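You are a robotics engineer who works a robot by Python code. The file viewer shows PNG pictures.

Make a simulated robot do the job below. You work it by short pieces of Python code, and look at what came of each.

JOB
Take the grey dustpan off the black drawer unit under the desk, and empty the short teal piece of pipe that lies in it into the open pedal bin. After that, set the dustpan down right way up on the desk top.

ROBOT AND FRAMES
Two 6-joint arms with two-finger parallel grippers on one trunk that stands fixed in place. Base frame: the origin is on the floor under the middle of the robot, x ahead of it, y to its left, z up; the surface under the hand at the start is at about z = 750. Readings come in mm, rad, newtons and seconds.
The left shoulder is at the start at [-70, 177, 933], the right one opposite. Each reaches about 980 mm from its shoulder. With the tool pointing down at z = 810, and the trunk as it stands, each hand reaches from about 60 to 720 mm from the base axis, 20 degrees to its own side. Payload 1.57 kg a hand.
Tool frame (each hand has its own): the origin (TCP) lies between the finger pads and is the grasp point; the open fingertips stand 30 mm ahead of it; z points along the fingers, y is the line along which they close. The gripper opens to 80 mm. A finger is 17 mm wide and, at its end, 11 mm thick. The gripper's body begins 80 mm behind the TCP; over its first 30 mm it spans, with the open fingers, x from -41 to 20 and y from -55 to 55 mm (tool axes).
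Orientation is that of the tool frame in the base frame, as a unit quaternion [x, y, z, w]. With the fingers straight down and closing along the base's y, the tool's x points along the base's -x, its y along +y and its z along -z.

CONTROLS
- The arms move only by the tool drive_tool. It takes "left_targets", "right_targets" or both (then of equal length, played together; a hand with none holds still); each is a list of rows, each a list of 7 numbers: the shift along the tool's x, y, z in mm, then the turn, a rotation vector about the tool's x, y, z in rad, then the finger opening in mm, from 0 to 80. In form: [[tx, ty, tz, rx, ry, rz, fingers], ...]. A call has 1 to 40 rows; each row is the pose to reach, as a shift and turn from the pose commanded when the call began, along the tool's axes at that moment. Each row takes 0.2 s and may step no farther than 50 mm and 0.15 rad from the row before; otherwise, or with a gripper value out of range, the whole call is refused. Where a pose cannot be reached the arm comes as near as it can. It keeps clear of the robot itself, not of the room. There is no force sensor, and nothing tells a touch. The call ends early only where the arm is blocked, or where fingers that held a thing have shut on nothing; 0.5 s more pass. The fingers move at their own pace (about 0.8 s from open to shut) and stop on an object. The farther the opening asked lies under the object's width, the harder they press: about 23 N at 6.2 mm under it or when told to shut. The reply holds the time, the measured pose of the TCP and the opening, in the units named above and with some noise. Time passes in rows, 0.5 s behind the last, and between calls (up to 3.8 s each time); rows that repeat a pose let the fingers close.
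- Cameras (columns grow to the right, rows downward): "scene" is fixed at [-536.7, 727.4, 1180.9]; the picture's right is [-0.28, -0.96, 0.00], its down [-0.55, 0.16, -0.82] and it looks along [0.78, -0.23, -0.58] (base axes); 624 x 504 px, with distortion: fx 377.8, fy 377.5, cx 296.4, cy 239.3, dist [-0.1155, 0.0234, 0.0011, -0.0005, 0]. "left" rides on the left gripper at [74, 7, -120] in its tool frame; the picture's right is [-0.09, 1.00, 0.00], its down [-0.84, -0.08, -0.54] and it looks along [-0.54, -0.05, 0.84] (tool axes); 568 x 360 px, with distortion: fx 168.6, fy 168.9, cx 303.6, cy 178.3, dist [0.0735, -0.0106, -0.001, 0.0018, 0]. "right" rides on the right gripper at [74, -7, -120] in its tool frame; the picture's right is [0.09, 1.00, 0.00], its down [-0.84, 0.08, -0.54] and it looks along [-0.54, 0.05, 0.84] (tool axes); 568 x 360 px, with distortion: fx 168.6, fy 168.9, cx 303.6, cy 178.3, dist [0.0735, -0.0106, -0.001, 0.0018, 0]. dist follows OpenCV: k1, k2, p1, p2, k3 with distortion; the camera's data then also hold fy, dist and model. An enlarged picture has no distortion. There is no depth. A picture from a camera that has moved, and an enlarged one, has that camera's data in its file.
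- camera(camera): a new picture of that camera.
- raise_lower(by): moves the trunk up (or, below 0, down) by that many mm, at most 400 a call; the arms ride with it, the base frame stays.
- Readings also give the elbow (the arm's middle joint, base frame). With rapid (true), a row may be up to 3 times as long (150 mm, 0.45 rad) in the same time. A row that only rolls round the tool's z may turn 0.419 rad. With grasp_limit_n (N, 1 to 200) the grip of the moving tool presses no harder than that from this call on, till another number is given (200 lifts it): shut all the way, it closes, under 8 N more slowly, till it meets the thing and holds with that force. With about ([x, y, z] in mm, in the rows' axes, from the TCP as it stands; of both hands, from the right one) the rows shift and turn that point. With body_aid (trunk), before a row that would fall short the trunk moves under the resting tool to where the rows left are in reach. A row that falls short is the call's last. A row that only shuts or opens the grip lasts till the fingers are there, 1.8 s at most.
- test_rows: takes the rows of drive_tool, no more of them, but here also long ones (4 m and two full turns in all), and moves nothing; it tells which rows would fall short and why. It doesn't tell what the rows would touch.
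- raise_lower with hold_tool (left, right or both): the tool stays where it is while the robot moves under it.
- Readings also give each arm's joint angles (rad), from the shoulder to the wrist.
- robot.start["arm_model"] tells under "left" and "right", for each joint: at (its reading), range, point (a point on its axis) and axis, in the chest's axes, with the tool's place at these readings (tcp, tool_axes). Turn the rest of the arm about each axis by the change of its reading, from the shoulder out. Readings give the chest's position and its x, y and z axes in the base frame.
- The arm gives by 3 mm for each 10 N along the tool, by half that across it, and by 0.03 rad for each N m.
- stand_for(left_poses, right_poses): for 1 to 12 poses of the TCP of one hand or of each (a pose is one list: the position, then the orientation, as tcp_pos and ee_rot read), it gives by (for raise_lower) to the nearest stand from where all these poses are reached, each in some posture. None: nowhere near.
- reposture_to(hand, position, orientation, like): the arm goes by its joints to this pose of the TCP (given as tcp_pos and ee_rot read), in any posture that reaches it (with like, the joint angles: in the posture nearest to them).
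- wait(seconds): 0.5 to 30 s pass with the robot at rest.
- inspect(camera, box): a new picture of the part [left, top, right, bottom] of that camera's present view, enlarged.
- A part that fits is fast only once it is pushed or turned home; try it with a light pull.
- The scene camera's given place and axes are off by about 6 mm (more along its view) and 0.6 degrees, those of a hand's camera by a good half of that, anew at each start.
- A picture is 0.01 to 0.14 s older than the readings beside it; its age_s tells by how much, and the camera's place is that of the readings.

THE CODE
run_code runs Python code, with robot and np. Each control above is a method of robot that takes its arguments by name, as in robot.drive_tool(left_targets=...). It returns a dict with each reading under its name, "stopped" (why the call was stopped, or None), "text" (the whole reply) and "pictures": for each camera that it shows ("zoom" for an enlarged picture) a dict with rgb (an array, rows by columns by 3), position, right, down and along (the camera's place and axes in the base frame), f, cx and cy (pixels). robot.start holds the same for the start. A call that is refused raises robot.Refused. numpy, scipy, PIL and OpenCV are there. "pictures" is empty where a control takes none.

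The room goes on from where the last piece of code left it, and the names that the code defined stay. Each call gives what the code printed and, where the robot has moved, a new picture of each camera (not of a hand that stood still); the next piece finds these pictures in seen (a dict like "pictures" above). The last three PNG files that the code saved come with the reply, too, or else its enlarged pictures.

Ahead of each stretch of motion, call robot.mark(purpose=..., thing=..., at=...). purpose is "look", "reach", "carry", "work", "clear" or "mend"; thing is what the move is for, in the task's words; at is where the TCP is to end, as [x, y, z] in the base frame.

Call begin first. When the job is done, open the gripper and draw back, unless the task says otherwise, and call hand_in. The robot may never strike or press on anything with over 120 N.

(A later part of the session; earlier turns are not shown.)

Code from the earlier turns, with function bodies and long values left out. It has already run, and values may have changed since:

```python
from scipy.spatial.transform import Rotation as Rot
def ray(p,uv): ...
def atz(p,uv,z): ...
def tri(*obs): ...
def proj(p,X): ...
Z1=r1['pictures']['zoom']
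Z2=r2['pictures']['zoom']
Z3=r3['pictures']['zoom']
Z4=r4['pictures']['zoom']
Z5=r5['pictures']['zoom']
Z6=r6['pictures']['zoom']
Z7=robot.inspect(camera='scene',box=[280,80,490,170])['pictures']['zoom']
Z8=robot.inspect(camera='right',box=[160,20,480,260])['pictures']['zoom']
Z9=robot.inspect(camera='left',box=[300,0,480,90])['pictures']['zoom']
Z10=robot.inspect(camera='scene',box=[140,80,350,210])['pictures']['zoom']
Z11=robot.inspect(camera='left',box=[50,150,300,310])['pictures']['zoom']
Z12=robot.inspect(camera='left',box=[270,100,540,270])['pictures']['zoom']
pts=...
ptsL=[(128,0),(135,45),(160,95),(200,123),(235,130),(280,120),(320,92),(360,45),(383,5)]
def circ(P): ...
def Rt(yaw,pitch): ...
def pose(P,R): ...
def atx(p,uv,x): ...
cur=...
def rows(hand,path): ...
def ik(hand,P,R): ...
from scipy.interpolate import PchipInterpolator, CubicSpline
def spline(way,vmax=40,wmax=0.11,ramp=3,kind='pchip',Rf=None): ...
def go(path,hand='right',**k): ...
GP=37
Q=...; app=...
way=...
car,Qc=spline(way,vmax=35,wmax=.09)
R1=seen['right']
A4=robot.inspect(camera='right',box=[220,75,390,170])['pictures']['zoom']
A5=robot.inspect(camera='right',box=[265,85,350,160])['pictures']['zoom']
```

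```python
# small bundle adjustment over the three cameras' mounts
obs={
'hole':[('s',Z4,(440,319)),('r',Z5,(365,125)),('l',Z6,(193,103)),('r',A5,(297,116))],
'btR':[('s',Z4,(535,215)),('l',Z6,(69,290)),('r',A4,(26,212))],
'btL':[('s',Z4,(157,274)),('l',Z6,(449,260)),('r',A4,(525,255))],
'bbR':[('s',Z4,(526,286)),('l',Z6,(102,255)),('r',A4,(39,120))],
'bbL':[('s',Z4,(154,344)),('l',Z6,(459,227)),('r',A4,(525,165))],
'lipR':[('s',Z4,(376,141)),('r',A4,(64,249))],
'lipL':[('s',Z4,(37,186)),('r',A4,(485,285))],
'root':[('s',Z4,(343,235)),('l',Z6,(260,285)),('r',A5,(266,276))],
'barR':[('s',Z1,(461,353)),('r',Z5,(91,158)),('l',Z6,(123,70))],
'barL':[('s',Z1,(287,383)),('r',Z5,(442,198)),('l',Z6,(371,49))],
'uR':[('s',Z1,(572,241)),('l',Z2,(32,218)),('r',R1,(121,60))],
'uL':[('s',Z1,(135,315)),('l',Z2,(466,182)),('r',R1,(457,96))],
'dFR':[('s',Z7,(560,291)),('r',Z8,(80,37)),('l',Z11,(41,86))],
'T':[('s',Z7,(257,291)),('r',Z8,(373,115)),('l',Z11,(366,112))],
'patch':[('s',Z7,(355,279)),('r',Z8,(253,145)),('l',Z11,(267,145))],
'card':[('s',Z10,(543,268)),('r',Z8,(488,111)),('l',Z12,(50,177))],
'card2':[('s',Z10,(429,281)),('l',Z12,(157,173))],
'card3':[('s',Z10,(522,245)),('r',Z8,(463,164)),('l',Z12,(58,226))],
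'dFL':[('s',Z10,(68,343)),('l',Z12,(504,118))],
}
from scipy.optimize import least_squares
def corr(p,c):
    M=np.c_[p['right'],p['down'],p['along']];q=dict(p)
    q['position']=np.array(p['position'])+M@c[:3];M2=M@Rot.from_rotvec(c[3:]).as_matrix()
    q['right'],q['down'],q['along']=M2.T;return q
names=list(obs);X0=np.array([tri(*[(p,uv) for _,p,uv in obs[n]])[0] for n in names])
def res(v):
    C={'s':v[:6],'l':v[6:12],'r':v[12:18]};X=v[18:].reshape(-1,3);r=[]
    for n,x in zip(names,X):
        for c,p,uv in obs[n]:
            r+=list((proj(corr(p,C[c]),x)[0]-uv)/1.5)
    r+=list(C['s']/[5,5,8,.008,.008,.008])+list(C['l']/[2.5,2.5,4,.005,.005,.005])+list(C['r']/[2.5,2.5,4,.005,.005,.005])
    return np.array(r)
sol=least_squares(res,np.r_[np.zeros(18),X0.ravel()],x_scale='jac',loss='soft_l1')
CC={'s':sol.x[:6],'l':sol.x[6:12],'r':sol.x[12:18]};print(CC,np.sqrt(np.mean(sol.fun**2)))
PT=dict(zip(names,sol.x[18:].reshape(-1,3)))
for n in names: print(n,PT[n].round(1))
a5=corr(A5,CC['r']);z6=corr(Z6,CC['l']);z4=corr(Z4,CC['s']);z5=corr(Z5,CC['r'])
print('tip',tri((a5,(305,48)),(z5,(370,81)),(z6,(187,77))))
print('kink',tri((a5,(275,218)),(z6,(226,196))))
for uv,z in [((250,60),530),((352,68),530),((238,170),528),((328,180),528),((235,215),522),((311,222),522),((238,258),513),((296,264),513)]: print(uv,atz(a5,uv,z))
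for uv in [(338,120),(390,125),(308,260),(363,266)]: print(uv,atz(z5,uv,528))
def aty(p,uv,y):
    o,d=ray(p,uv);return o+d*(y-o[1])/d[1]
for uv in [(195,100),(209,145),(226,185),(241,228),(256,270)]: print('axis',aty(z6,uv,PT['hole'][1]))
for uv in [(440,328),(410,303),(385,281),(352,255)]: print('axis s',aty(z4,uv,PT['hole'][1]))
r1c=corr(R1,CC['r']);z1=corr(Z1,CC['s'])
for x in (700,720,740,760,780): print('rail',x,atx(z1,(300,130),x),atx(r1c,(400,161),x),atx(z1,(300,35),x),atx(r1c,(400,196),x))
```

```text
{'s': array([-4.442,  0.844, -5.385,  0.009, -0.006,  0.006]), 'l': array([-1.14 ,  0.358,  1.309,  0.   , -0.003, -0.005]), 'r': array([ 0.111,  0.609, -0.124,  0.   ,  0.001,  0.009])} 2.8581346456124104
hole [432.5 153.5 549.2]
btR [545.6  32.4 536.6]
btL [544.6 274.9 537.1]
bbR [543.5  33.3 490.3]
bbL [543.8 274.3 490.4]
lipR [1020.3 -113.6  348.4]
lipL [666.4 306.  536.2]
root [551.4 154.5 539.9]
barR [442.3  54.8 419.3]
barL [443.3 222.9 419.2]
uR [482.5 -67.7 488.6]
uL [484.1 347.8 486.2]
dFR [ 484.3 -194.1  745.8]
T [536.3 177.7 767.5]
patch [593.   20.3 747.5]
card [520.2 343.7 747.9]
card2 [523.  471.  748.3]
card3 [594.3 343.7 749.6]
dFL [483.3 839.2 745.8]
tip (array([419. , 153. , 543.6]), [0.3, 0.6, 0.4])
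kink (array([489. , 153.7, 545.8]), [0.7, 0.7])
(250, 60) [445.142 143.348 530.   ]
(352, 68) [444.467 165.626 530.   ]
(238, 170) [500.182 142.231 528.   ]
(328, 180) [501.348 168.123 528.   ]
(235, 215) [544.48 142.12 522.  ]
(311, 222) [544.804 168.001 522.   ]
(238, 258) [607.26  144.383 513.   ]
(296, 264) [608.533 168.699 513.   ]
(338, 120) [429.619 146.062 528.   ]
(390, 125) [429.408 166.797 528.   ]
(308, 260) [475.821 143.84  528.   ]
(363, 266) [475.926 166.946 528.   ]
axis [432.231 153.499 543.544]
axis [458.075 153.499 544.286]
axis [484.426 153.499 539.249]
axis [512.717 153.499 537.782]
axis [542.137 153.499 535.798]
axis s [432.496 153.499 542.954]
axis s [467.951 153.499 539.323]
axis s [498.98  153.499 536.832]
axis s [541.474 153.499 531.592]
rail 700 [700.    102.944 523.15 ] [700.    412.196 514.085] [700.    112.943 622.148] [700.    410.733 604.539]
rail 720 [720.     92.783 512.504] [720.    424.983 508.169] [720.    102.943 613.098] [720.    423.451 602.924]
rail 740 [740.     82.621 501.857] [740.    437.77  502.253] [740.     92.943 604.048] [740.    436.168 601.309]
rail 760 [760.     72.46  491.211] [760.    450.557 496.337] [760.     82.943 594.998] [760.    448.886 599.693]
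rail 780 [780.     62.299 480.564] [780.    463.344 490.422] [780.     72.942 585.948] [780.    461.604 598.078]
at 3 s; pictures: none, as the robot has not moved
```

```python
del obs['lipR'],obs['lipL']
obs['kneeR']=[('s',Z4,(496,180)),('r',A4,(64,249))]
names=list(obs);X0=np.array([tri(*[(p,uv) for _,p,uv in obs[n]])[0] for n in names])
sol=least_squares(res,np.r_[np.zeros(18),X0.ravel()],x_scale='jac',loss='soft_l1')
CC={'s':sol.x[:6],'l':sol.x[6:12],'r':sol.x[12:18]};print(CC,np.sqrt(np.mean(sol.fun**2)))
PT=dict(zip(names,sol.x[18:].reshape(-1,3)))
for n in names: print(n,PT[n].round(1))
a5=corr(A5,CC['r']);a4=corr(A4,CC['r']);z6=corr(Z6,CC['l']);z4=corr(Z4,CC['s']);z5=corr(Z5,CC['r'])
print('tip',tri((a5,(305,48)),(z5,(370,81)),(z6,(187,77))))
print('kink',tri((a5,(275,218)),(z6,(226,196))))
for uv,z in [((250,60),542),((352,68),542),((238,170),538),((328,180),538),((235,215),535),((311,222),535),((238,258),530),((296,264),530)]: print(uv,atz(a5,uv,z))
for uv in [(195,100),(209,145),(226,185),(241,228),(256,270)]: print('axis',aty(z6,uv,PT['hole'][1]))
for uv in [(440,328),(410,303),(385,281),(352,255)]: print('axis s',aty(z4,uv,PT['hole'][1]))
zt=PT['bbR'][2]
print('lip',atz(z4,(37,186),zt+2),atz(z4,(376,141),zt+2))
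print('pipe',atz(z4,(308,243),zt+20),atz(z4,(272,205),zt+20),atx(a5,(224,285),620),atx(a5,(293,290),620))
z3=corr(Z3,CC['s']);z9=corr(Z9,CC['l'])
for z in (330,340,350,360,370):
    print(z,circ([atz(z3,q,z) for q in pts]),circ([atz(z9,q,z) for q in ptsL]))
print('lid top',atx(z3,(160,22),100),atx(z3,(172,26),100),'hinge',atz(z3,(222,185),360),atz(z3,(228,255),360))
```

```text
{'s': array([-0.578, -1.864, -8.63 ,  0.006, -0.01 ,  0.007]), 'l': array([-1.125,  0.12 ,  0.707,  0.001, -0.001, -0.005]), 'r': array([ 0.95 , -0.233, -0.835, -0.002,  0.001,  0.007])} 0.5036748268803122
hole [432.1 154.2 548.5]
btR [545.2  33.2 536.3]
btL [544.3 275.7 536.5]
bbR [543.2  34.  489.9]
bbL [543.6 275.1 489.7]
root [551.1 155.3 539.4]
barR [442.3  55.  417.7]
barL [443.  223.4 418. ]
uR [482.1 -67.  488. ]
uL [483.7 348.6 485.6]
dFR [ 484.3 -194.   745. ]
T [535.7 178.3 767.6]
patch [592.7  20.7 747. ]
card [519.3 344.2 748.2]
card2 [522.1 471.5 749. ]
card3 [593.4 344.3 749.9]
dFL [482.8 840.1 746.8]
kneeR [588.3  37.7 539.3]
tip (array([418.7, 153.5, 542.7]), [0.5, 0.8, 0.4])
kink (array([488.7, 154.4, 545.3]), [0.7, 0.7])
(250, 60) [425.337 143.982 542.   ]
(352, 68) [424.659 163.683 542.   ]
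(238, 170) [478.703 143.006 538.   ]
(328, 180) [479.646 166.45  538.   ]
(235, 215) [513.445 142.949 535.   ]
(311, 222) [513.605 165.857 535.   ]
(238, 258) [561.514 144.955 530.   ]
(296, 264) [562.486 165.92  530.   ]
axis [431.818 154.15  543.135]
axis [457.691 154.15  543.845]
axis [484.077 154.15  538.754]
axis [512.408 154.15  537.242]
axis [541.873 154.15  535.21 ]
axis s [431.756 154.15  542.759]
axis s [467.434 154.15  538.932]
axis s [498.667 154.15  536.271]
axis s [541.463 154.15  530.789]
lip [752.44  276.992 491.901] [747.916  36.159 491.901]
pipe [597.761 154.961 509.901] [650.499 155.933 509.901] [620.    140.026 520.329] [620.    169.78  519.955]
330 (array([114.538, 656.781]), np.float64(123.14158934523306), np.float64(1.845572542328269)) (array([ 94.984, 662.81 ]), np.float64(127.34148499873136), np.float64(0.7314547833680863))
340 (array([106.877, 657.63 ]), np.float64(121.70537261345123), np.float64(1.8240473843446683)) (array([ 97.344, 659.583]), np.float64(125.69170824583426), np.float64(0.7219783971186299))
350 (array([ 99.217, 658.48 ]), np.float64(120.26915588167252), np.float64(1.802522226361082)) (array([ 99.704, 656.356]), np.float64(124.04193149293351), np.float64(0.7125020108691281))
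360 (array([ 91.556, 659.329]), np.float64(118.83293914989017), np.float64(1.780997068377491)) (array([102.065, 653.13 ]), np.float64(122.39215474003608), np.float64(0.7030256246196281))
370 (array([ 83.896, 660.179]), np.float64(117.39672241811171), np.float64(1.759471910393901)) (array([104.425, 649.903]), np.float64(120.74237798713777), np.float64(0.6935492383702112))
lid top [100.    794.691 640.893] [100.    785.207 633.465] hinge [132.133 773.344 360.   ] [ 41.316 776.273 360.   ]
at 3 s; pictures: none, as the robot has not moved
```

```python
r1c=corr(R1,CC['r']);z1=corr(Z1,CC['s'])
for x in (740,760,780,800): print('rail',x,atx(z1,(300,130),x)[2],atx(r1c,(400,161),x)[2],atx(z1,(300,35),x)[2],atx(r1c,(400,196),x)[2])
GP=35;G=np.array([492,154.3,537])
p,Q=spline([[418,148,615,0,41,56],[452,153.5,572,0,36,56],[*G,0,GP,56]],vmax=25,ramp=2)
p=p+[(G,Rt(0,GP),0)]
print(robot.test_rows(right_targets=rows('right',p))['text'])
robot.mark(purpose='reach',thing='grey dustpan',at=list(map(float,G)))
rg=go(p)
B1=robot.inspect(camera='right',box=[170,110,430,270])['pictures']['zoom']
B2=robot.inspect(camera='scene',box=[312,165,432,240])['pictures']['zoom']
B3=robot.inspect(camera='left',box=[185,100,285,175])['pictures']['zoom']
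```

```text
rail 740 500.6507720195815 501.4735094231451 603.0795102420983 600.6986657275395
rail 760 489.9393169260394 495.5692003813987 593.9656641523828 599.0943069042627
rail 780 479.2278618324972 489.66489133965223 584.8518180626675 597.489948080986
rail 800 468.5164067389551 483.7605822979058 575.737971972952 595.8855892577092
every row is in reach
time: 5.7
left_tcp_pos: [351.0, 408.7, 982.0]
left_ee_rot: [0.0, 1.0, 0.0, 0.0]
left_width: 80.1
left_joint angles: [0.562, 0.051, 0.0, 1.583, 0.094, 1.422, -0.569]
left_elbow: [5.7, 187.5, 1267.2]
right_tcp_pos: [492.8, 156.0, 537.6]
right_ee_rot: [0.0, 0.887, 0.0, 0.461]
right_width: 21.8
right_joint angles: [-0.665, 1.278, 0.0, 2.787, -0.925, 0.777, 1.079]
right_elbow: [203.3, 25.9, 985.0]
right joints allow a turn about the tool's z of: [1.92, -4.014]
trunk travel left (down, up): [-217.0, 110.0]
chest position: [-99.1, -0.5, 939.7]
chest axes: [[0.9845, 0.0, -0.1754], [0.0, 1.0, 0.0], [0.1754, 0.0, 0.9845]]
at 6 s; pictures: scene, right, 062_zoom.png, 063_zoom.png, 064_zoom.png
```

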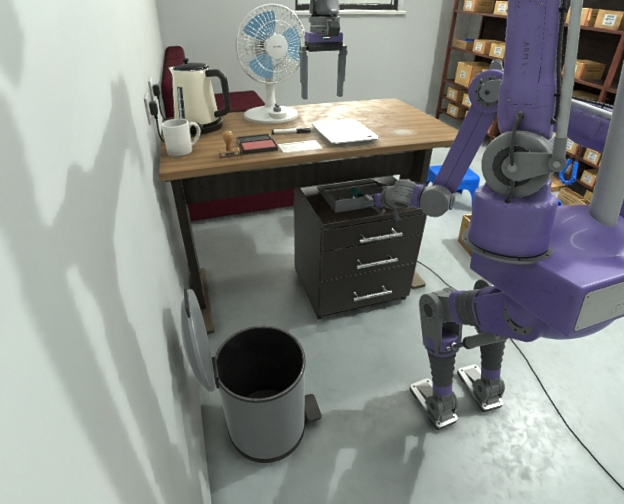

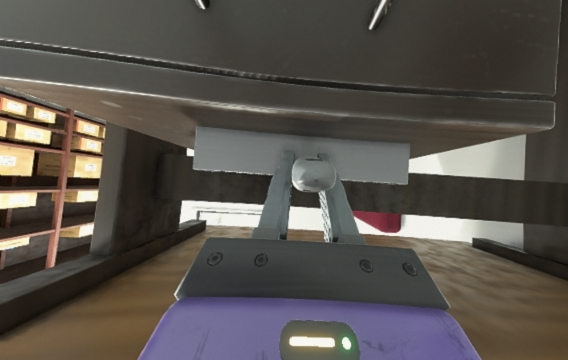

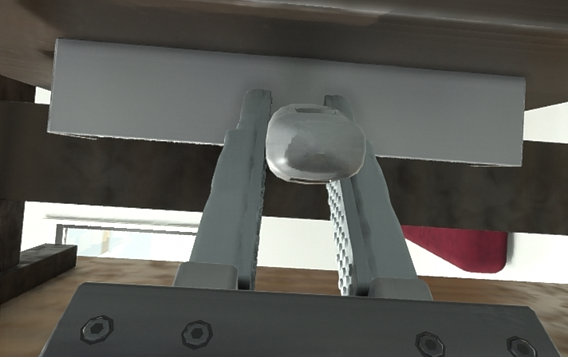

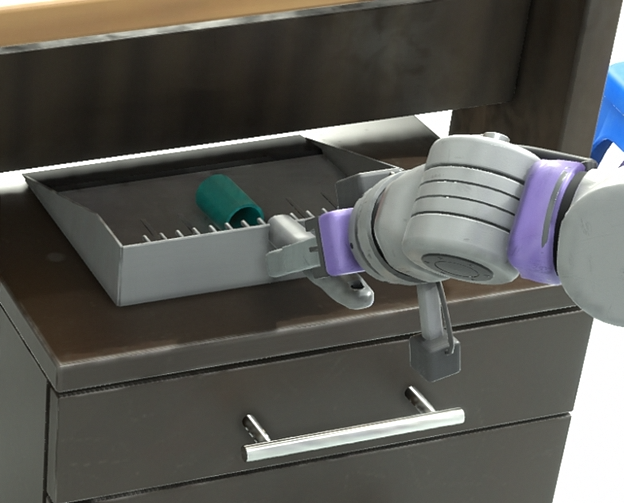

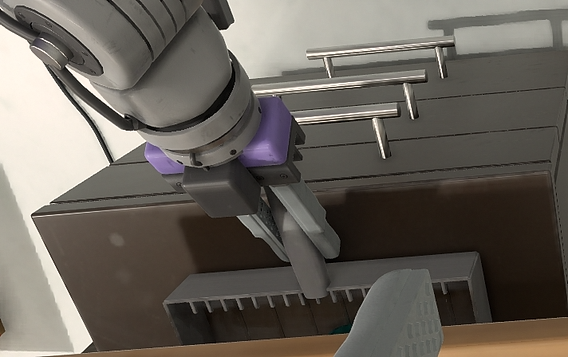

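```python
RG=Rt(0,GP)
PAN={'lipR':[750,35,489],'lipL':[750,276,489],'bbR':[543.5,34,489],'bbL':[543.5,275,489],'btR':[545,33.5,536.5],'btL':[545,275.5,536.5],'kR':[590,35,538],'kL':[590,275,538]}
PANT={k:RG.inv().apply(np.array(v)-G) for k,v in PAN.items()}
def pan(P,R): return {k:np.array(P)+R.apply(v) for k,v in PANT.items()}
way=[[*G,0,GP,0],[464,156,542,0,GP,0],[446,185,565,1,32,0],[425,262,585,17,30,0],[345,365,600,48,29,0],[262,412,606,83,29,0],[203,412,606,112,29,0]]
car,Qc=spline(way,vmax=24,wmax=.08,ramp=2)
for q,(P,R,w) in zip(Qc,car):
    a=pan(P,R);print(q.round(0),ik('right',P,R),a['lipR'].round(0),a['lipL'].round(0))
print(len(car),robot.test_rows(right_targets=rows('right',car))['text'])
```

```text
[484. 154. 537.   0.  35.   0.] [ 0.674  1.279  2.812 -0.931  0.783] [742.  35. 489.] [742. 276. 489.]
[469. 155. 540.   0.  35.   0.] [ 0.694  1.268  2.847 -0.943  0.799] [727.  36. 492.] [727. 277. 492.]
[454. 167. 553.   0.  34.   0.] [ 0.733  1.248  2.864 -0.989  0.818] [713.  49. 510.] [712. 290. 510.]
[446. 185. 565.   1.  32.   0.] [ 0.773  1.237  2.854 -1.041  0.83 ] [708.  70. 531.] [704. 311. 531.]
[439. 206. 573.   4.  31.   0.] [ 0.801  1.229  2.843 -1.052  0.812] [707. 104. 542.] [691. 345. 542.]
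[435. 227. 578.   8.  31.   0.] [ 0.816  1.222  2.836 -1.034  0.759] [710. 146. 550.] [676. 385. 550.]
[430. 245. 582.  13.  30.   0.] [ 0.824  1.217  2.832 -1.002  0.703] [711. 186. 555.] [658. 421. 555.]
[425. 263. 585.  17.  30.   0.] [ 0.832  1.212  2.829 -0.959  0.649] [709. 226. 560.] [638. 456. 560.]
[416. 281. 588.  22.  30.   0.] [ 0.843  1.207  2.828 -0.908  0.599] [703. 267. 564.] [614. 491. 564.]
[405. 298. 591.  26.  30.   0.] [ 0.856  1.203  2.829 -0.846  0.553] [692. 307. 568.] [586. 523. 568.]
[393. 315. 593.  31.  29.   0.] [ 0.868  1.2    2.831 -0.77   0.511] [679. 346. 571.] [556. 554. 571.]
[380. 331. 596.  35.  29.   0.] [ 0.879  1.197  2.833 -0.676  0.473] [663. 384. 574.] [524. 581. 574.]
[367. 345. 597.  40.  29.   0.] [ 0.888  1.194  2.836 -0.56   0.44 ] [645. 421. 576.] [490. 606. 576.]
[355. 357. 599.  44.  29.   0.] [ 0.892  1.191  2.838 -0.417  0.414] [625. 454. 578.] [457. 627. 578.]
[343. 367. 600.  49.  29.   0.] [ 0.893  1.187  2.84  -0.248  0.399] [605. 485. 579.] [424. 644. 579.]
[332. 375. 601.  53.  29.   0.] [ 0.891  1.183  2.84  -0.066  0.397] [584. 514. 581.] [391. 658. 581.]
[321. 384. 602.  58.  29.   0.] [0.889 1.18  2.836 0.112 0.409] [561. 542. 582.] [357. 670. 582.]
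[310. 392. 603.  62.  29.   0.] [0.887 1.177 2.83  0.273 0.435] [537. 568. 583.] [323. 680. 583.]
[299. 399. 604.  67.  29.   0.] [0.884 1.175 2.822 0.413 0.473] [512. 593. 584.] [290. 687. 584.]
[288. 405. 605.  71.  29.   0.] [0.879 1.174 2.813 0.53  0.52 ] [485. 615. 584.] [257. 692. 584.]
[278. 409. 606.  76.  29.   0.] [0.873 1.173 2.804 0.627 0.574] [457. 634. 585.] [224. 693. 585.]
[268. 412. 606.  80.  29.   0.] [0.866 1.172 2.796 0.705 0.635] [429. 650. 585.] [191. 690. 585.]
[258. 412. 606.  85.  29.   0.] [0.857 1.172 2.788 0.769 0.701] [400. 662. 585.] [160. 683. 585.]
[248. 412. 606.  89.  29.   0.] [0.848 1.172 2.778 0.818 0.77 ] [370. 672. 585.] [129. 675. 585.]
[239. 412. 606.  94.  29.   0.] [0.841 1.174 2.765 0.856 0.84 ] [340. 681. 585.] [ 99. 665. 585.]
[229. 412. 606.  98.  29.   0.] [0.835 1.177 2.749 0.886 0.911] [309. 688. 585.] [ 71. 653. 585.]
[220. 412. 606. 103.  29.   0.] [0.83  1.181 2.731 0.907 0.981] [278. 694. 585.] [ 43. 640. 585.]
[212. 412. 606. 107.  29.   0.] [0.828 1.186 2.71  0.923 1.051] [247. 697. 585.] [ 17. 625. 585.]
[206. 412. 606. 110.  29.   0.] [0.827 1.19  2.694 0.931 1.097] [226. 699. 585.] [  0. 614. 585.]
[203. 412. 606. 112.  29.   0.] [0.827 1.193 2.686 0.935 1.12 ] [216. 699. 585.] [ -8. 609. 585.]
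30 every row is in reach
at 6 s; pictures: scene
```

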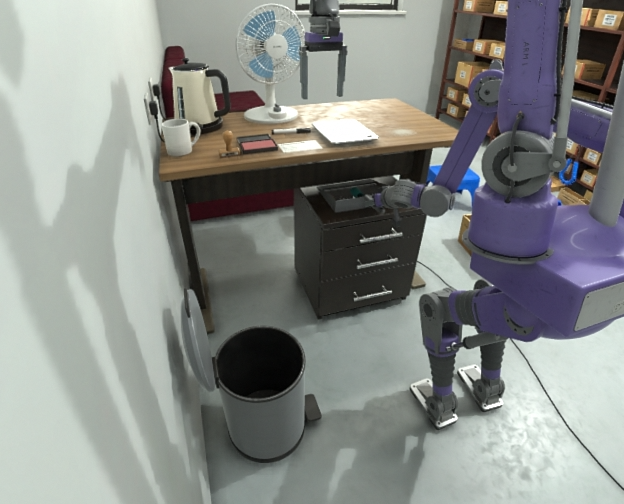

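```python
p,Q=spline([[*G,0,GP,0],[478,154.5,540,0,GP,0],[461,158,544,0,GP,0],[443,185,567,1,32,0]],vmax=16,wmax=.06,ramp=1)
for q,(P,R,w) in zip(Q,p):
    a=pan(P,R);print(q.round(0),ik('right',P,R),a['lipR'].round(0))
robot.mark(purpose='carry',thing='grey dustpan',at=[443,185,567])
r=go(p)
C1=robot.inspect(camera='right',box=[170,110,430,270])['pictures']['zoom']
C2=robot.inspect(camera='scene',box=[305,160,425,240])['pictures']['zoom']
C3=robot.inspect(camera='left',box=[185,100,285,175])['pictures']['zoom']
```

```text
[485. 154. 539.   0.  35.   0.] [ 0.673  1.276  2.81  -0.931  0.782] [743.  35. 491.]
[471. 155. 541.   0.  35.   0.] [ 0.692  1.266  2.842 -0.942  0.798] [729.  36. 493.]
[457. 160. 546.   0.  35.   0.] [ 0.716  1.254  2.863 -0.957  0.816] [716.  41. 498.]
[449. 169. 554.   0.  34.   0.] [ 0.742  1.243  2.869 -0.987  0.827] [708.  51. 510.]
[444. 179. 562.   1.  33.   0.] [ 0.766  1.235  2.865 -1.024  0.833] [705.  64. 525.]
[443. 185. 567.   1.  32.   0.] [ 0.777  1.231  2.859 -1.043  0.834] [705.  70. 533.]
time: 7.2
left_tcp_pos: [351.1, 408.7, 982.0]
left_ee_rot: [0.0, 1.0, 0.0, 0.0]
left_width: 80.1
left_joint angles: [0.562, 0.051, 0.0, 1.583, 0.094, 1.422, -0.569]
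left_elbow: [5.7, 187.5, 1267.2]
right_tcp_pos: [443.0, 185.8, 568.2]
right_ee_rot: [-0.008, 0.875, 0.003, 0.484]
right_width: 21.9
right_joint angles: [-0.777, 1.227, 0.0, 2.855, -1.042, 0.836, 1.194]
right_elbow: [174.9, 50.2, 1005.3]
right joints allow a turn about the tool's z of: [1.745, -4.189]
trunk travel left (down, up): [-217.0, 110.0]
chest position: [-99.0, -0.4, 939.7]
chest axes: [[0.9845, 0.0, -0.1755], [0.0, 1.0, -0.0001], [0.1755, 0.0001, 0.9845]]
at 7 s; pictures: scene, right, 069_zoom.png, 070_zoom.png, 071_zoom.png
```

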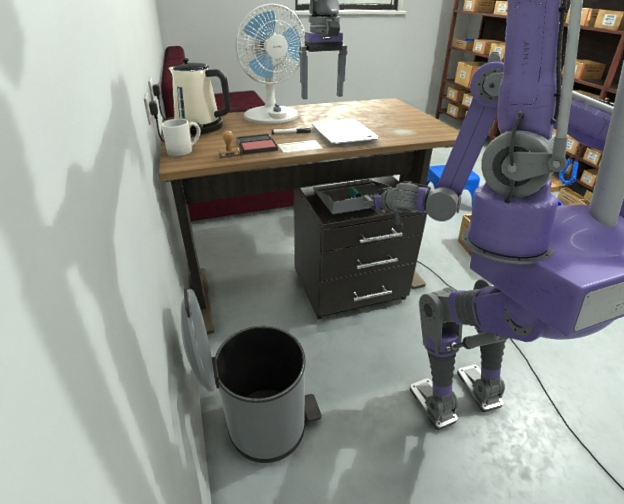

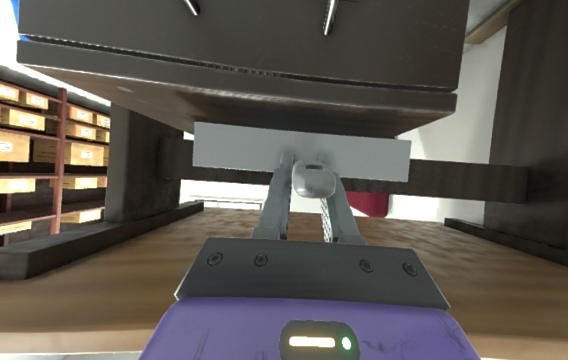

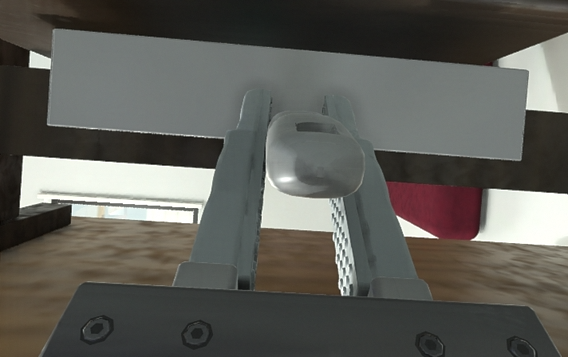

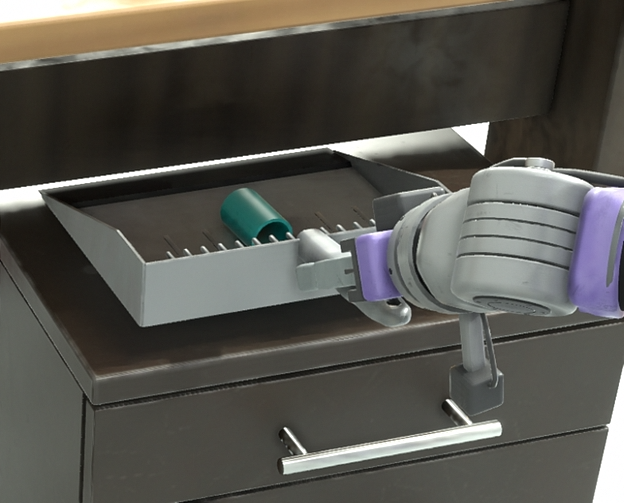

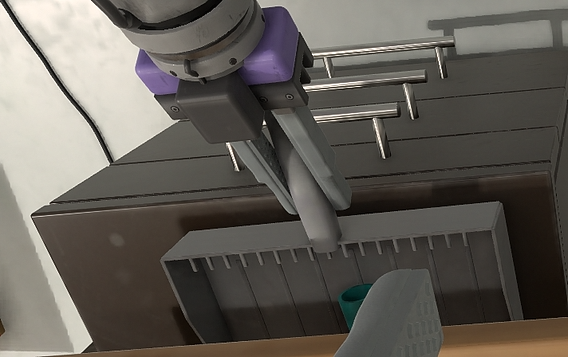

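```python
def meas(r): return np.array(r['right_tcp_pos']),Rot.from_quat(r['right_ee_rot'])
def fitpan(r,ob):
    P,R=meas(r)
    def f(v):
        o=[]
        for c,p,k,uv in ob:
            X=P+R.apply(Rot.from_rotvec(v[3:]).apply(PANT[k])+v[:3]);o+=list(proj(corr(p,CC[c]),X)[0]-uv)
        return np.r_[o,v[:3]/3]
    s=least_squares(f,np.zeros(6));v=s.x
    print('shift',v[:3].round(1),'rot deg',np.degrees(v[3:]).round(1),'rms',np.sqrt(np.mean(s.fun**2)).round(2))
    print({k:(P+R.apply(Rot.from_rotvec(v[3:]).apply(PANT[k])+v[:3])).round(0).tolist() for k in ('lipR','lipL','bbR','bbL')})
    return v
fitpan(rg,[('r',B1,'bbR',(56,38)),('r',B1,'bbL',(525,77)),('r',B1,'btR',(48,131)),('r',B1,'btL',(522,166)),('s',B2,'lipL',(24,174)),('s',B2,'lipR',(303,137)),('s',B2,'btL',(121,247)),('s',B2,'bbL',(118,305))])
fitpan(r,[('r',C1,'bbR',(53,28)),('r',C1,'bbL',(529,70)),('r',C1,'btR',(47,125)),('r',C1,'btL',(522,160)),('s',C2,'lipL',(39,191)),('s',C2,'lipR',(330,149)),('s',C2,'btL',(144,264)),('s',C2,'bbL',(140,327)),('l',C3,'btR',(161,258)),('l',C3,'btL',(493,228))])
```

```text
shift [ 0.4  3.6 -0.4] rot deg [-0.2 -0.6  0.1] rms 1.27
{'lipR': [751.0, 41.0, 491.0], 'lipL': [750.0, 282.0, 492.0], 'bbR': [544.0, 40.0, 490.0], 'bbL': [544.0, 281.0, 490.0]}
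shift [2.3 4.7 0.6] rot deg [-0.2  2.7  0.3] rms 0.83
{'lipR': [702.0, 76.0, 518.0], 'lipL': [698.0, 317.0, 519.0], 'bbR': [496.0, 71.0, 518.0], 'bbL': [492.0, 312.0, 518.0]}
at 7 s; pictures: none, as the robot has not moved
```

```python
rw=robot.wait(seconds=0.5);print(rw['time'])
D1=robot.inspect(camera='right',box=[170,110,430,270])['pictures']['zoom']
way=[[443,185,567,1,32,0],[425,265,588,17,29,0],[348,368,603,48,27,0],[262,414,606,83,27,0],[203,414,600,112,28,0]]
car,Qc=spline(way,vmax=30,wmax=.095,ramp=2)
for q,(P,R,w) in zip(Qc,car):
    a=pan(P,R);print(q.round(0),ik('right',P,R),a['lipR'].round(0),a['lipL'].round(0))
print(len(car),robot.test_rows(right_targets=rows('right',car))['text'])
```

```text
7.7
[442. 194. 570.   3.  32.   0.] [ 0.785  1.229  2.854 -1.043  0.815] [707.  87. 537.] [696. 328. 537.]
[439. 213. 575.   6.  31.   0.] [ 0.801  1.225  2.845 -1.04   0.777] [711. 122. 546.] [685. 361. 546.]
[433. 239. 582.  11.  30.   0.] [ 0.821  1.219  2.835 -1.026  0.716] [712. 174. 558.] [665. 410. 558.]
[426. 263. 588.  17.  29.   0.] [ 0.836  1.215  2.828 -0.994  0.652] [710. 223. 567.] [642. 454. 567.]
[416. 285. 591.  22.  29.   0.] [ 0.848  1.211  2.826 -0.942  0.589] [704. 271. 573.] [614. 495. 573.]
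[404. 305. 595.  27.  28.   0.] [ 0.862  1.209  2.827 -0.873  0.53 ] [692. 318. 578.] [582. 533. 578.]
[391. 325. 598.  32.  28.   0.] [ 0.874  1.206  2.83  -0.782  0.476] [676. 364. 583.] [547. 568. 583.]
[376. 342. 600.  38.  27.   0.] [ 0.885  1.204  2.834 -0.658  0.427] [656. 408. 587.] [509. 599. 587.]
[361. 357. 602.  43.  27.   0.] [ 0.891  1.201  2.838 -0.492  0.388] [634. 448. 590.] [470. 625. 590.]
[347. 369. 603.  48.  27.   0.] [ 0.891  1.198  2.842 -0.277  0.365] [611. 485. 591.] [431. 645. 591.]
[334. 379. 604.  54.  27.   0.] [ 0.889  1.195  2.842 -0.038  0.362] [585. 519. 592.] [391. 662. 592.]
[321. 388. 604.  59.  27.   0.] [0.886 1.193 2.839 0.19  0.382] [558. 551. 593.] [352. 676. 593.]
[307. 397. 605.  64.  27.   0.] [0.883 1.192 2.833 0.385 0.421] [528. 582. 593.] [311. 686. 593.]
[294. 405. 605.  70.  27.   0.] [0.878 1.191 2.825 0.541 0.476] [497. 609. 594.] [271. 693. 594.]
[281. 410. 606.  75.  27.   0.] [0.872 1.191 2.815 0.663 0.541] [464. 632. 594.] [232. 695. 594.]
[268. 414. 606.  80.  27.   0.] [0.863 1.19  2.806 0.756 0.616] [431. 651. 594.] [193. 693. 594.]
[257. 414. 606.  85.  27.   0.] [0.852 1.19  2.797 0.827 0.697] [396. 666. 594.] [156. 685. 594.]
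[245. 414. 605.  91.  27.   0.] [0.842 1.191 2.784 0.877 0.782] [361. 678. 593.] [120. 674. 593.]
[234. 414. 605.  96.  27.   0.] [0.834 1.195 2.766 0.911 0.868] [325. 687. 592.] [ 85. 662. 592.]
[223. 414. 603. 101.  27.   0.] [0.829 1.2   2.745 0.934 0.953] [288. 694. 589.] [ 52. 647. 589.]
[213. 414. 602. 107.  28.   0.] [0.825 1.209 2.72  0.947 1.038] [252. 699. 587.] [ 21. 630. 587.]
[206. 414. 601. 110.  28.   0.] [0.824 1.215 2.701 0.953 1.093] [228. 701. 585.] [  1. 618. 585.]
[203. 414. 600. 112.  28.   0.] [0.824 1.219 2.691 0.955 1.12 ] [215. 702. 584.] [ -8. 611. 584.]
23 every row is in reach
at 8 s; pictures: scene, 074_zoom.png
```

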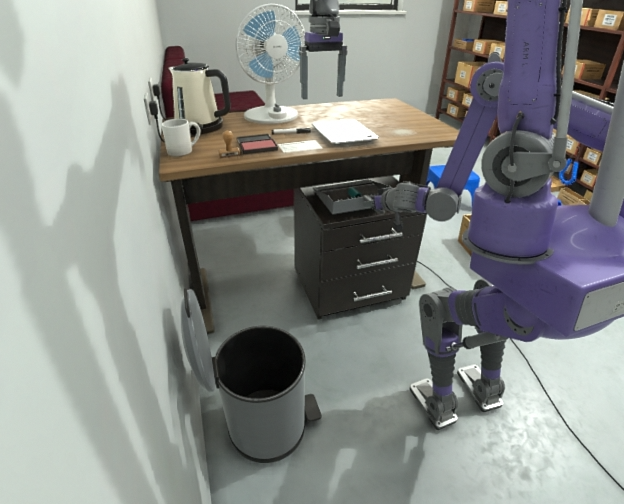

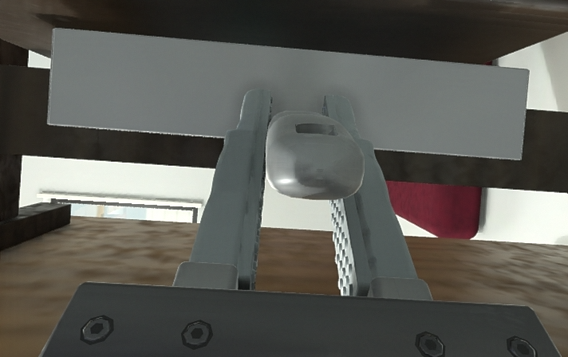

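```python
way=[[443,185,567,1,32,0],[423,265,588,17,29.5,0],[348,368,603,48,28,0],[262,414,606,83,28,0],[203,414,600,112,29,0]]
car,Qc=spline(way,vmax=30,wmax=.09,ramp=3)
robot.mark(purpose='carry',thing='grey dustpan',at=[203,414,600])
r=go(car)
E1=robot.inspect(camera='right',box=[170,110,430,270])['pictures']['zoom']
E2=robot.inspect(camera='scene',box=[170,200,410,420])['pictures']['zoom']
E3=robot.inspect(camera='left',box=[270,0,470,110])['pictures']['zoom']
```

```text
time: 13.1
left_tcp_pos: [351.1, 408.8, 982.0]
left_ee_rot: [0.0, 1.0, 0.0, 0.0]
left_width: 80.1
left_joint angles: [0.562, 0.051, 0.0, 1.583, 0.094, 1.422, -0.569]
left_elbow: [5.7, 187.5, 1267.2]
right_tcp_pos: [203.5, 414.5, 600.4]
right_ee_rot: [0.715, -0.482, -0.419, -0.284]
right_width: 21.8
right_joint angles: [-0.827, 1.206, 0.0, 2.684, 0.93, 1.117, -1.45]
right_elbow: [166.4, 62.0, 1013.6]
right joints allow a turn about the tool's z of: [4.363, -1.571]
trunk travel left (down, up): [-217.0, 110.0]
chest position: [-99.0, -0.4, 939.7]
chest axes: [[0.9845, 0.0, -0.1754], [0.0, 1.0, -0.0002], [0.1754, 0.0002, 0.9845]]
at 13 s; pictures: scene, right, 078_zoom.png, 079_zoom.png, 080_zoom.png
```

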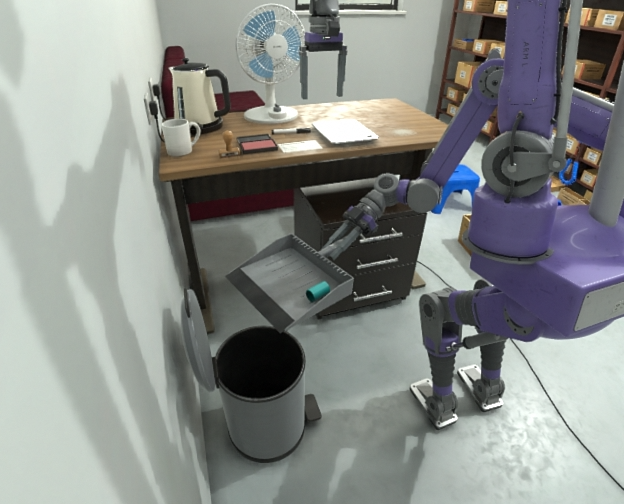

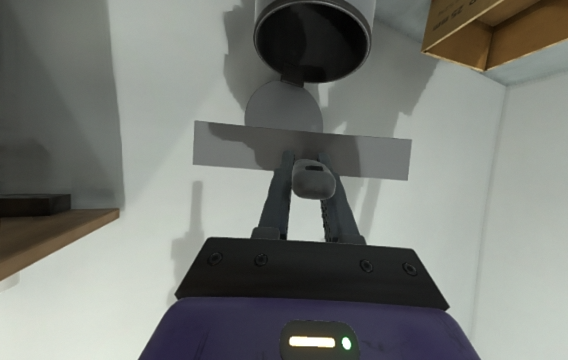

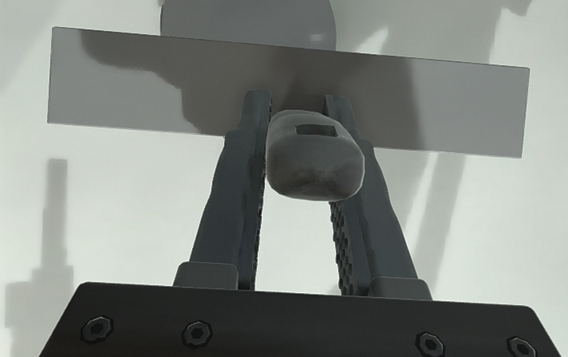

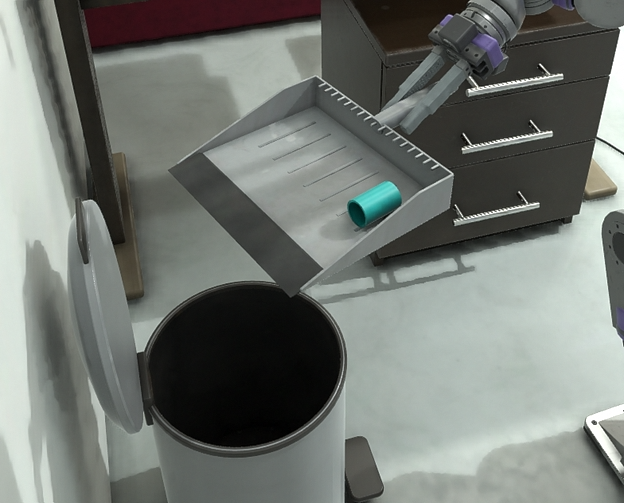

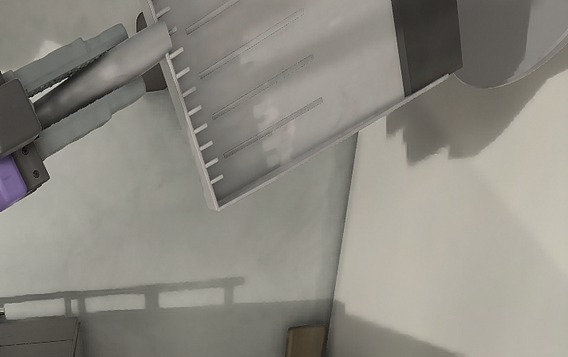

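```python
E4=robot.inspect(camera='right',box=[235,0,395,130])['pictures']['zoom']
E5=robot.inspect(camera='scene',box=[220,225,365,340])['pictures']['zoom']
v=fitpan(r,[('r',E1,'bbR',(53,27)),('r',E1,'bbL',(530,68)),('r',E1,'btR',(47,123)),('r',E1,'btL',(522,158)),('s',E2,'lipL',(291,297)),('s',E2,'lipR',(168,170)),('s',E2,'btL',(453,174)),('s',E2,'btR',(315,76)),('l',E3,'btR',(215,211)),('l',E3,'lipR',(463,67))])
P,R=meas(r);e2=corr(E2,CC['s'])
Rp=R*Rot.from_rotvec(v[3:])*RG.inv();Op=P+R.apply(v[:3])   # pan frame: x to the lip, y left, z up; floor at z=-46
def inpan(p,uv,h):
    o,d=ray(p,uv);o=Rp.inv().apply(o-Op);d=Rp.inv().apply(d);return o+d*(h-o[2])/d[2]
print('pipe front',inpan(e2,(356,214),-31),'back',inpan(e2,(393,194),-31))
print('pan euler',Rp.as_euler('ZYX',degrees=True))
```

```text
shift [0.9 2.3 1.9] rot deg [0.4 2.2 0.2] rms 4.22
{'lipR': [217.0, 701.0, 567.0], 'lipL': [-8.0, 613.0, 567.0], 'bbR': [293.0, 510.0, 554.0], 'bbL': [69.0, 421.0, 554.0]}
pipe front [153.128  80.047 -31.   ] back [ 99.453  77.889 -31.   ]
pan euler [111.505  -3.585  -0.17 ]
at 13 s; pictures: 082_zoom.png, 083_zoom.png
```

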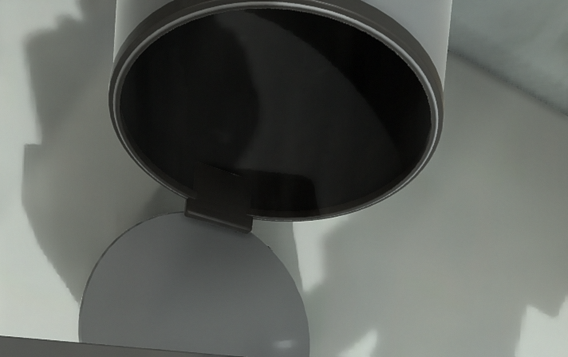

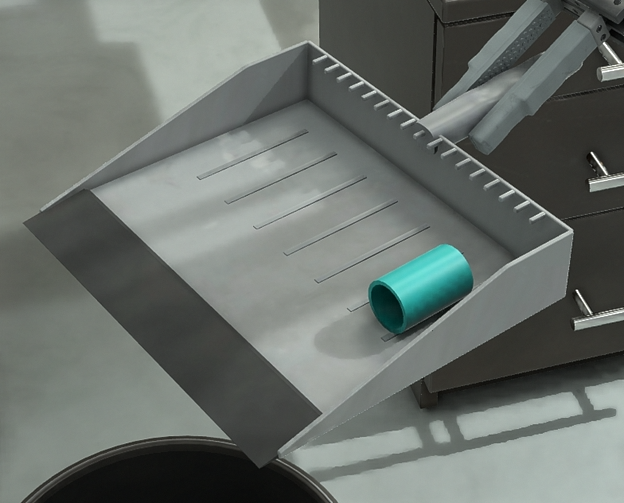

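```python
e4=corr(E4,CC['r'])
rim=[(113,100),(125,60),(160,25),(210,6),(300,5),(370,32),(420,75),(437,120),(425,160),(390,192),(330,215),(280,219),(170,188),(130,150)]
for z in (340,350,360): print(z,circ([atz(e4,q,z) for q in rim]))
SAG=Rot.from_rotvec([0,np.radians(2.8),0])
def panpose(E,yaw,pitch,roll,Ep):
    Rp=Rot.from_euler('ZYX',[yaw,pitch,roll],degrees=True)
    return np.array(E,float)-Rp.apply(Ep),Rp*RG*SAG.inv()
Ep=np.array([262,92,-48.])
P0,R0c=cur['right'];Rp0=R0c*SAG*RG.inv();E0=P0+Rp0.apply(Ep);e0=Rp0.as_euler('ZYX',degrees=True);print(E0,e0)
way=[[*E0,e0[0],e0[1],40],[80,636,500,107,5,37],[103,634,430,104,17,36],[105,632,392,103,28,36],[105,632,385,103,42,36]]
_,Q=spline(way,vmax=26,wmax=.05,ramp=2)
pour=[]
for q in Q:
    P,R=panpose(q[:3],q[3],q[4],q[5]-40,Ep);pour.append((P,R,0));a=pan(P,R*SAG)
    print(q.round(0),P.round(0),ik('right',P,R),a['lipR'].round(0),a['lipL'].round(0),a['bbL'].round(0))
print(len(pour),robot.test_rows(right_targets=rows('right',pour))['text'])
```

```text
340 (array([ 92.743, 664.465]), np.float64(122.24429380035428), np.float64(0.9758103709665746))
350 (array([ 99.381, 649.55 ]), np.float64(117.4473055129299), np.float64(0.9375185965634422))
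360 (array([106.019, 634.635]), np.float64(112.65031722550816), np.float64(0.8992268221603197))
[ 18.701 624.564 566.7  ] [112.   -3.2  -0. ]
[ 25. 626. 561. 112.  -3.  40.] [207. 414. 598.] [0.826 1.213 2.683 0.922 1.112] [223. 700. 562.] [ -1. 611. 561.] [ 75. 420. 551.]
[ 38. 629. 550. 111.  -1.  39.] [215. 414. 593.] [0.823 1.216 2.674 0.896 1.097] [237. 699. 553.] [ 11. 614. 549.] [ 85. 422. 544.]
[ 56. 632. 532. 109.   1.  38.] [227. 415. 586.] [0.821 1.221 2.659 0.851 1.075] [256. 698. 539.] [ 29. 619. 531.] [ 98. 424. 534.]
[ 72. 635. 513. 108.   3.  37.] [236. 416. 580.] [0.823 1.224 2.644 0.796 1.056] [274. 697. 523.] [ 45. 622. 512.] [109. 426. 524.]
[ 82. 636. 495. 107.   6.  37.] [241. 417. 574.] [0.831 1.223 2.633 0.737 1.042] [285. 694. 507.] [ 55. 623. 494.] [115. 427. 514.]
[ 90. 636. 477. 106.   8.  37.] [244. 418. 568.] [0.842 1.222 2.622 0.675 1.034] [293. 691. 490.] [ 63. 624. 476.] [119. 427. 506.]
[ 96. 635. 460. 105.  11.  36.] [246. 420. 564.] [0.855 1.221 2.607 0.611 1.03 ] [300. 689. 475.] [ 69. 623. 459.] [122. 428. 499.]
[100. 635. 445. 105.  14.  36.] [247. 423. 560.] [0.871 1.22  2.588 0.547 1.031] [305. 687. 460.] [ 73. 623. 444.] [124. 429. 494.]
[103. 634. 431. 104.  17.  36.] [246. 427. 559.] [0.89  1.217 2.566 0.483 1.036] [307. 686. 447.] [ 75. 623. 431.] [124. 431. 490.]
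[104. 633. 419. 104.  19.  36.] [244. 432. 558.] [0.911 1.216 2.542 0.42  1.046] [308. 684. 434.] [ 76. 622. 418.] [123. 433. 487.]
[104. 633. 407. 103.  22.  36.] [242. 437. 557.] [0.932 1.217 2.514 0.358 1.06 ] [309. 683. 422.] [ 77. 622. 407.] [122. 436. 485.]
[105. 632. 398. 103.  25.  36.] [240. 444. 558.] [0.954 1.217 2.481 0.298 1.078] [310. 683. 413.] [ 77. 621. 397.] [120. 439. 485.]
[105. 632. 392. 103.  28.  36.] [238. 451. 563.] [0.977 1.214 2.438 0.241 1.101] [310. 683. 407.] [ 77. 621. 392.] [119. 443. 489.]
[105. 632. 390. 103.  31.  36.] [236. 459. 570.] [1.001 1.21  2.388 0.187 1.126] [309. 683. 404.] [ 77. 621. 390.] [118. 448. 496.]
[105. 632. 388. 103.  34.  36.] [234. 468. 578.] [1.024 1.212 2.335 0.136 1.155] [309. 684. 402.] [ 77. 621. 388.] [117. 454. 502.]
[105. 632. 386. 103.  36.  36.] [231. 478. 585.] [1.047 1.22  2.277 0.087 1.186] [309. 685. 401.] [ 77. 621. 387.] [116. 459. 509.]
[105. 632. 385. 103.  39.  36.] [229. 487. 593.] [1.07  1.235 2.216 0.042 1.22 ] [309. 685. 399.] [ 77. 621. 386.] [114. 465. 517.]
[105. 632. 385. 103.  41.  36.] [228. 494. 598.] [1.085 1.25  2.172 0.013 1.244] [309. 686. 399.] [ 77. 621. 386.] [113. 470. 522.]
[105. 632. 385. 103.  42.  36.] [227. 498. 601.] [ 1.092  1.258  2.148 -0.001  1.256] [309. 686. 399.] [ 77. 621. 386.] [113. 472. 524.]
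19 every row is in reach
at 13 s; pictures: scene
```

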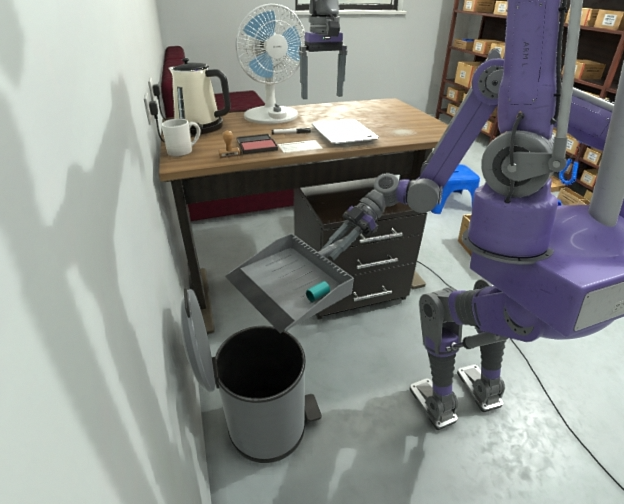

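```python
robot.mark(purpose='work',thing='short teal piece of pipe, from the grey dustpan into the open pedal bin',at=[float(a) for a in pour[-1][0].round(0)])
r=go(pour)
F1=robot.inspect(camera='scene',box=[180,240,380,420])['pictures']['zoom']
F2=robot.inspect(camera='right',box=[170,110,430,270])['pictures']['zoom']
F3=robot.inspect(camera='left',box=[290,0,450,90])['pictures']['zoom']
```

```text
time: 17.4
left_tcp_pos: [351.0, 408.8, 981.9]
left_ee_rot: [0.0, 1.0, 0.0, 0.0]
left_width: 80.1
left_joint angles: [0.562, 0.051, 0.0, 1.583, 0.094, 1.422, -0.569]
left_elbow: [5.7, 187.5, 1267.2]
right_tcp_pos: [227.6, 498.3, 602.6]
right_ee_rot: [0.792, -0.594, -0.094, -0.104]
right_width: 21.8
right_joint angles: [-1.093, 1.253, 0.0, 2.149, 0.0, 1.251, -0.785]
right_elbow: [96.3, 114.4, 1014.5]
right joints allow a turn about the tool's z of: [3.665, -2.094]
trunk travel left (down, up): [-217.0, 110.0]
chest position: [-99.1, -0.3, 939.7]
chest axes: [[0.9845, 0.0, -0.1754], [0.0, 1.0, -0.0002], [0.1754, 0.0002, 0.9845]]
at 17 s; pictures: scene, right, 087_zoom.png, 088_zoom.png, 089_zoom.png
```

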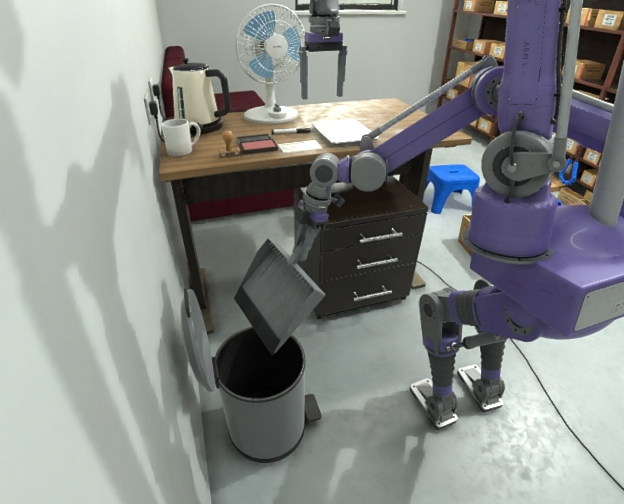

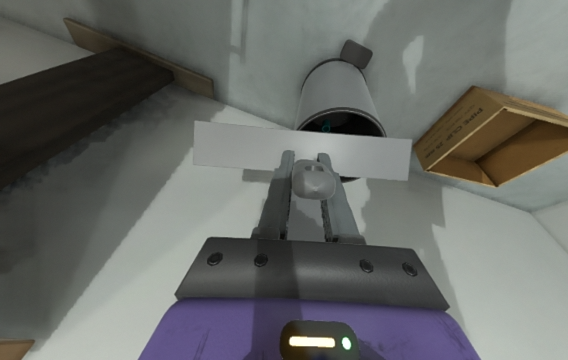

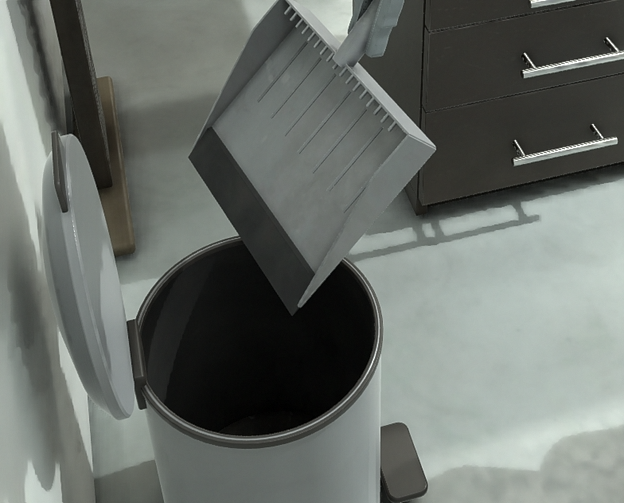

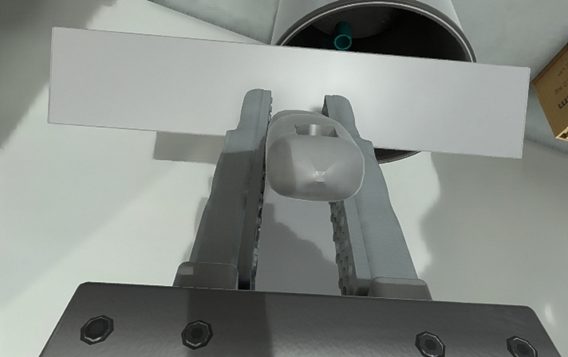

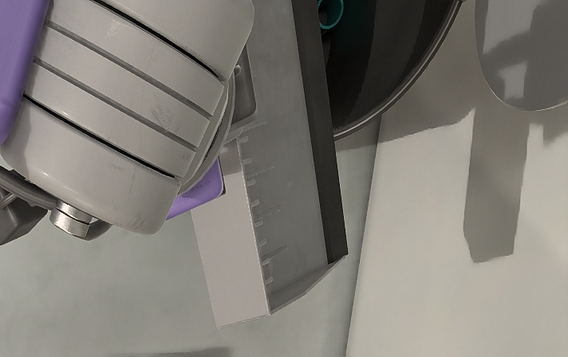

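```python
print('pipe',tri((corr(F2,CC['r']),(343,42)),(corr(F3,CC['l']),(329,14))))
P0,R0c=cur['right']
O=np.zeros(3)
way=[[*P0,103,42,36],[250,410,700,96,16,39],[305,275,845,72,1,40],[420,125,868,38,0,40],[555,-2,852,8,0,40],[602,-29,822,0,0,40],[605,-30,797.5,0,0,40]]
_,Q=spline(way,vmax=38,wmax=.1,ramp=4)
back=[]
for q in Q:
    P,R=panpose(q[:3],q[3],q[4],q[5]-40,O);back.append((P,R,0));a=pan(P,R*SAG)
    print(q.round(0),ik('right',P,R),a['lipR'].round(0),a['lipL'].round(0),a['bbR'].round(0))
print(len(back),robot.test_rows(right_targets=rows('right',back))['text'])
```

```text
pipe (array([ 78.2, 754.7,  67. ]), [5.8, 5.8])
[227. 495. 604. 103.  41.  36.] [1.086 1.238 2.166 0.016 1.242] [308. 687. 405.] [ 76. 623. 393.] [344. 535. 540.]
[228. 489. 610. 103.  39.  36.] [1.074 1.198 2.199 0.05  1.215] [308. 689. 418.] [ 76. 626. 406.] [345. 531. 546.]
[230. 481. 620. 102.  35.  37.] [1.054 1.142 2.243 0.103 1.175] [309. 690. 438.] [ 75. 630. 427.] [346. 525. 557.]
[233. 468. 635. 102.  31.  37.] [1.026 1.073 2.297 0.176 1.124] [312. 689. 466.] [ 77. 635. 457.] [348. 515. 572.]
[238. 450. 655. 100.  25.  38.] [0.989 0.99  2.357 0.27  1.064] [319. 683. 505.] [ 83. 637. 498.] [353. 499. 593.]
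[244. 430. 678.  98.  20.  39.] [0.948 0.905 2.409 0.365 1.008] [331. 671. 548.] [ 93. 636. 542.] [360. 479. 618.]
[251. 405. 705.  95.  15.  39.] [0.906 0.812 2.449 0.454 0.956] [348. 653. 593.] [109. 629. 590.] [368. 454. 648.]
[259. 382. 734.  92.  11.  39.] [0.871 0.717 2.468 0.52  0.907] [369. 631. 638.] [128. 620. 635.] [378. 429. 679.]
[267. 360. 764.  89.   8.  40.] [0.84  0.622 2.471 0.572 0.854] [393. 606. 681.] [152. 611. 679.] [389. 402. 710.]
[276. 338. 793.  84.   5.  40.] [0.811 0.525 2.464 0.611 0.797] [419. 578. 722.] [179. 601. 721.] [400. 373. 741.]
[286. 313. 820.  80.   3.  40.] [0.781 0.429 2.448 0.635 0.736] [450. 543. 759.] [212. 586. 758.] [414. 340. 769.]
[299. 286. 840.  74.   1.  40.] [0.748 0.343 2.432 0.635 0.676] [484. 501. 787.] [252. 567. 787.] [429. 302. 791.]
[314. 258. 849.  69.   1.  40.] [0.712 0.285 2.429 0.603 0.626] [519. 454. 798.] [295. 542. 798.] [445. 262. 801.]
[332. 232. 856.  63.   1.  40.] [0.675 0.241 2.422 0.557 0.58 ] [555. 407. 805.] [341. 517. 805.] [462. 223. 807.]
[350. 207. 860.  57.   0.  40.] [0.639 0.209 2.413 0.498 0.537] [590. 359. 811.] [387. 490. 811.] [479. 185. 812.]
[370. 183. 864.  52.   0.  40.] [0.604 0.186 2.401 0.426 0.498] [624. 310. 815.] [435. 460. 815.] [496. 148. 816.]
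[390. 158. 867.  46.   0.  40.] [0.568 0.173 2.39  0.339 0.464] [656. 260. 818.] [483. 428. 818.] [513. 111. 819.]
[412. 134. 868.  40.   0.  40.] [0.532 0.17  2.378 0.237 0.437] [686. 209. 820.] [531. 394. 820.] [529.  75. 820.]
[434. 110. 868.  34.   0.  40.] [0.495 0.177 2.368 0.124 0.417] [714. 157. 820.] [578. 356. 820.] [545.  39. 820.]
[458.  84. 866.  29.   0.  40.] [0.457 0.194 2.358 0.004 0.406] [741. 104. 818.] [625. 315. 818.] [561.   4. 818.]
[482.  59. 864.  23.   0.  40.] [ 0.42   0.221  2.347 -0.123  0.402] [766.  51. 816.] [672. 273. 816.] [577. -31. 816.]
[508.  35. 861.  17.   0.  40.] [ 0.385  0.259  2.333 -0.255  0.407] [790.  -2. 813.] [718. 228. 813.] [593. -64. 813.]
[536.  12. 856.  12.   0.  40.] [ 0.354  0.308  2.316 -0.386  0.422] [813. -53. 808.] [764. 183. 808.] [611. -95. 808.]
[566.  -9. 849.   6.   0.  40.] [ 0.328  0.372  2.294 -0.515  0.448] [ 835. -101.  801.] [810. 139. 801.] [ 630. -123.  801.]
[590. -23. 837.   2.   0.  40.] [ 0.311  0.442  2.288 -0.603  0.475] [ 851. -134.  789.] [844. 107. 789.] [ 645. -141.  789.]
[603. -29. 820.   0.   0.  40.] [ 0.3    0.503  2.307 -0.629  0.484] [ 861. -148.  772.] [861.  93. 772.] [ 654. -149.  772.]
[605. -30. 805.   0.   0.  40.] [ 0.296  0.542  2.34  -0.623  0.482] [ 863. -149.  757.] [863.  92. 757.] [ 656. -150.  757.]
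[605. -30. 798.   0.   0.  40.] [ 0.295  0.561  2.358 -0.621  0.481] [ 863. -149.  750.] [863.  92. 750.] [ 656. -150.  750.]
28 every row is in reach
at 17 s; pictures: scene
```

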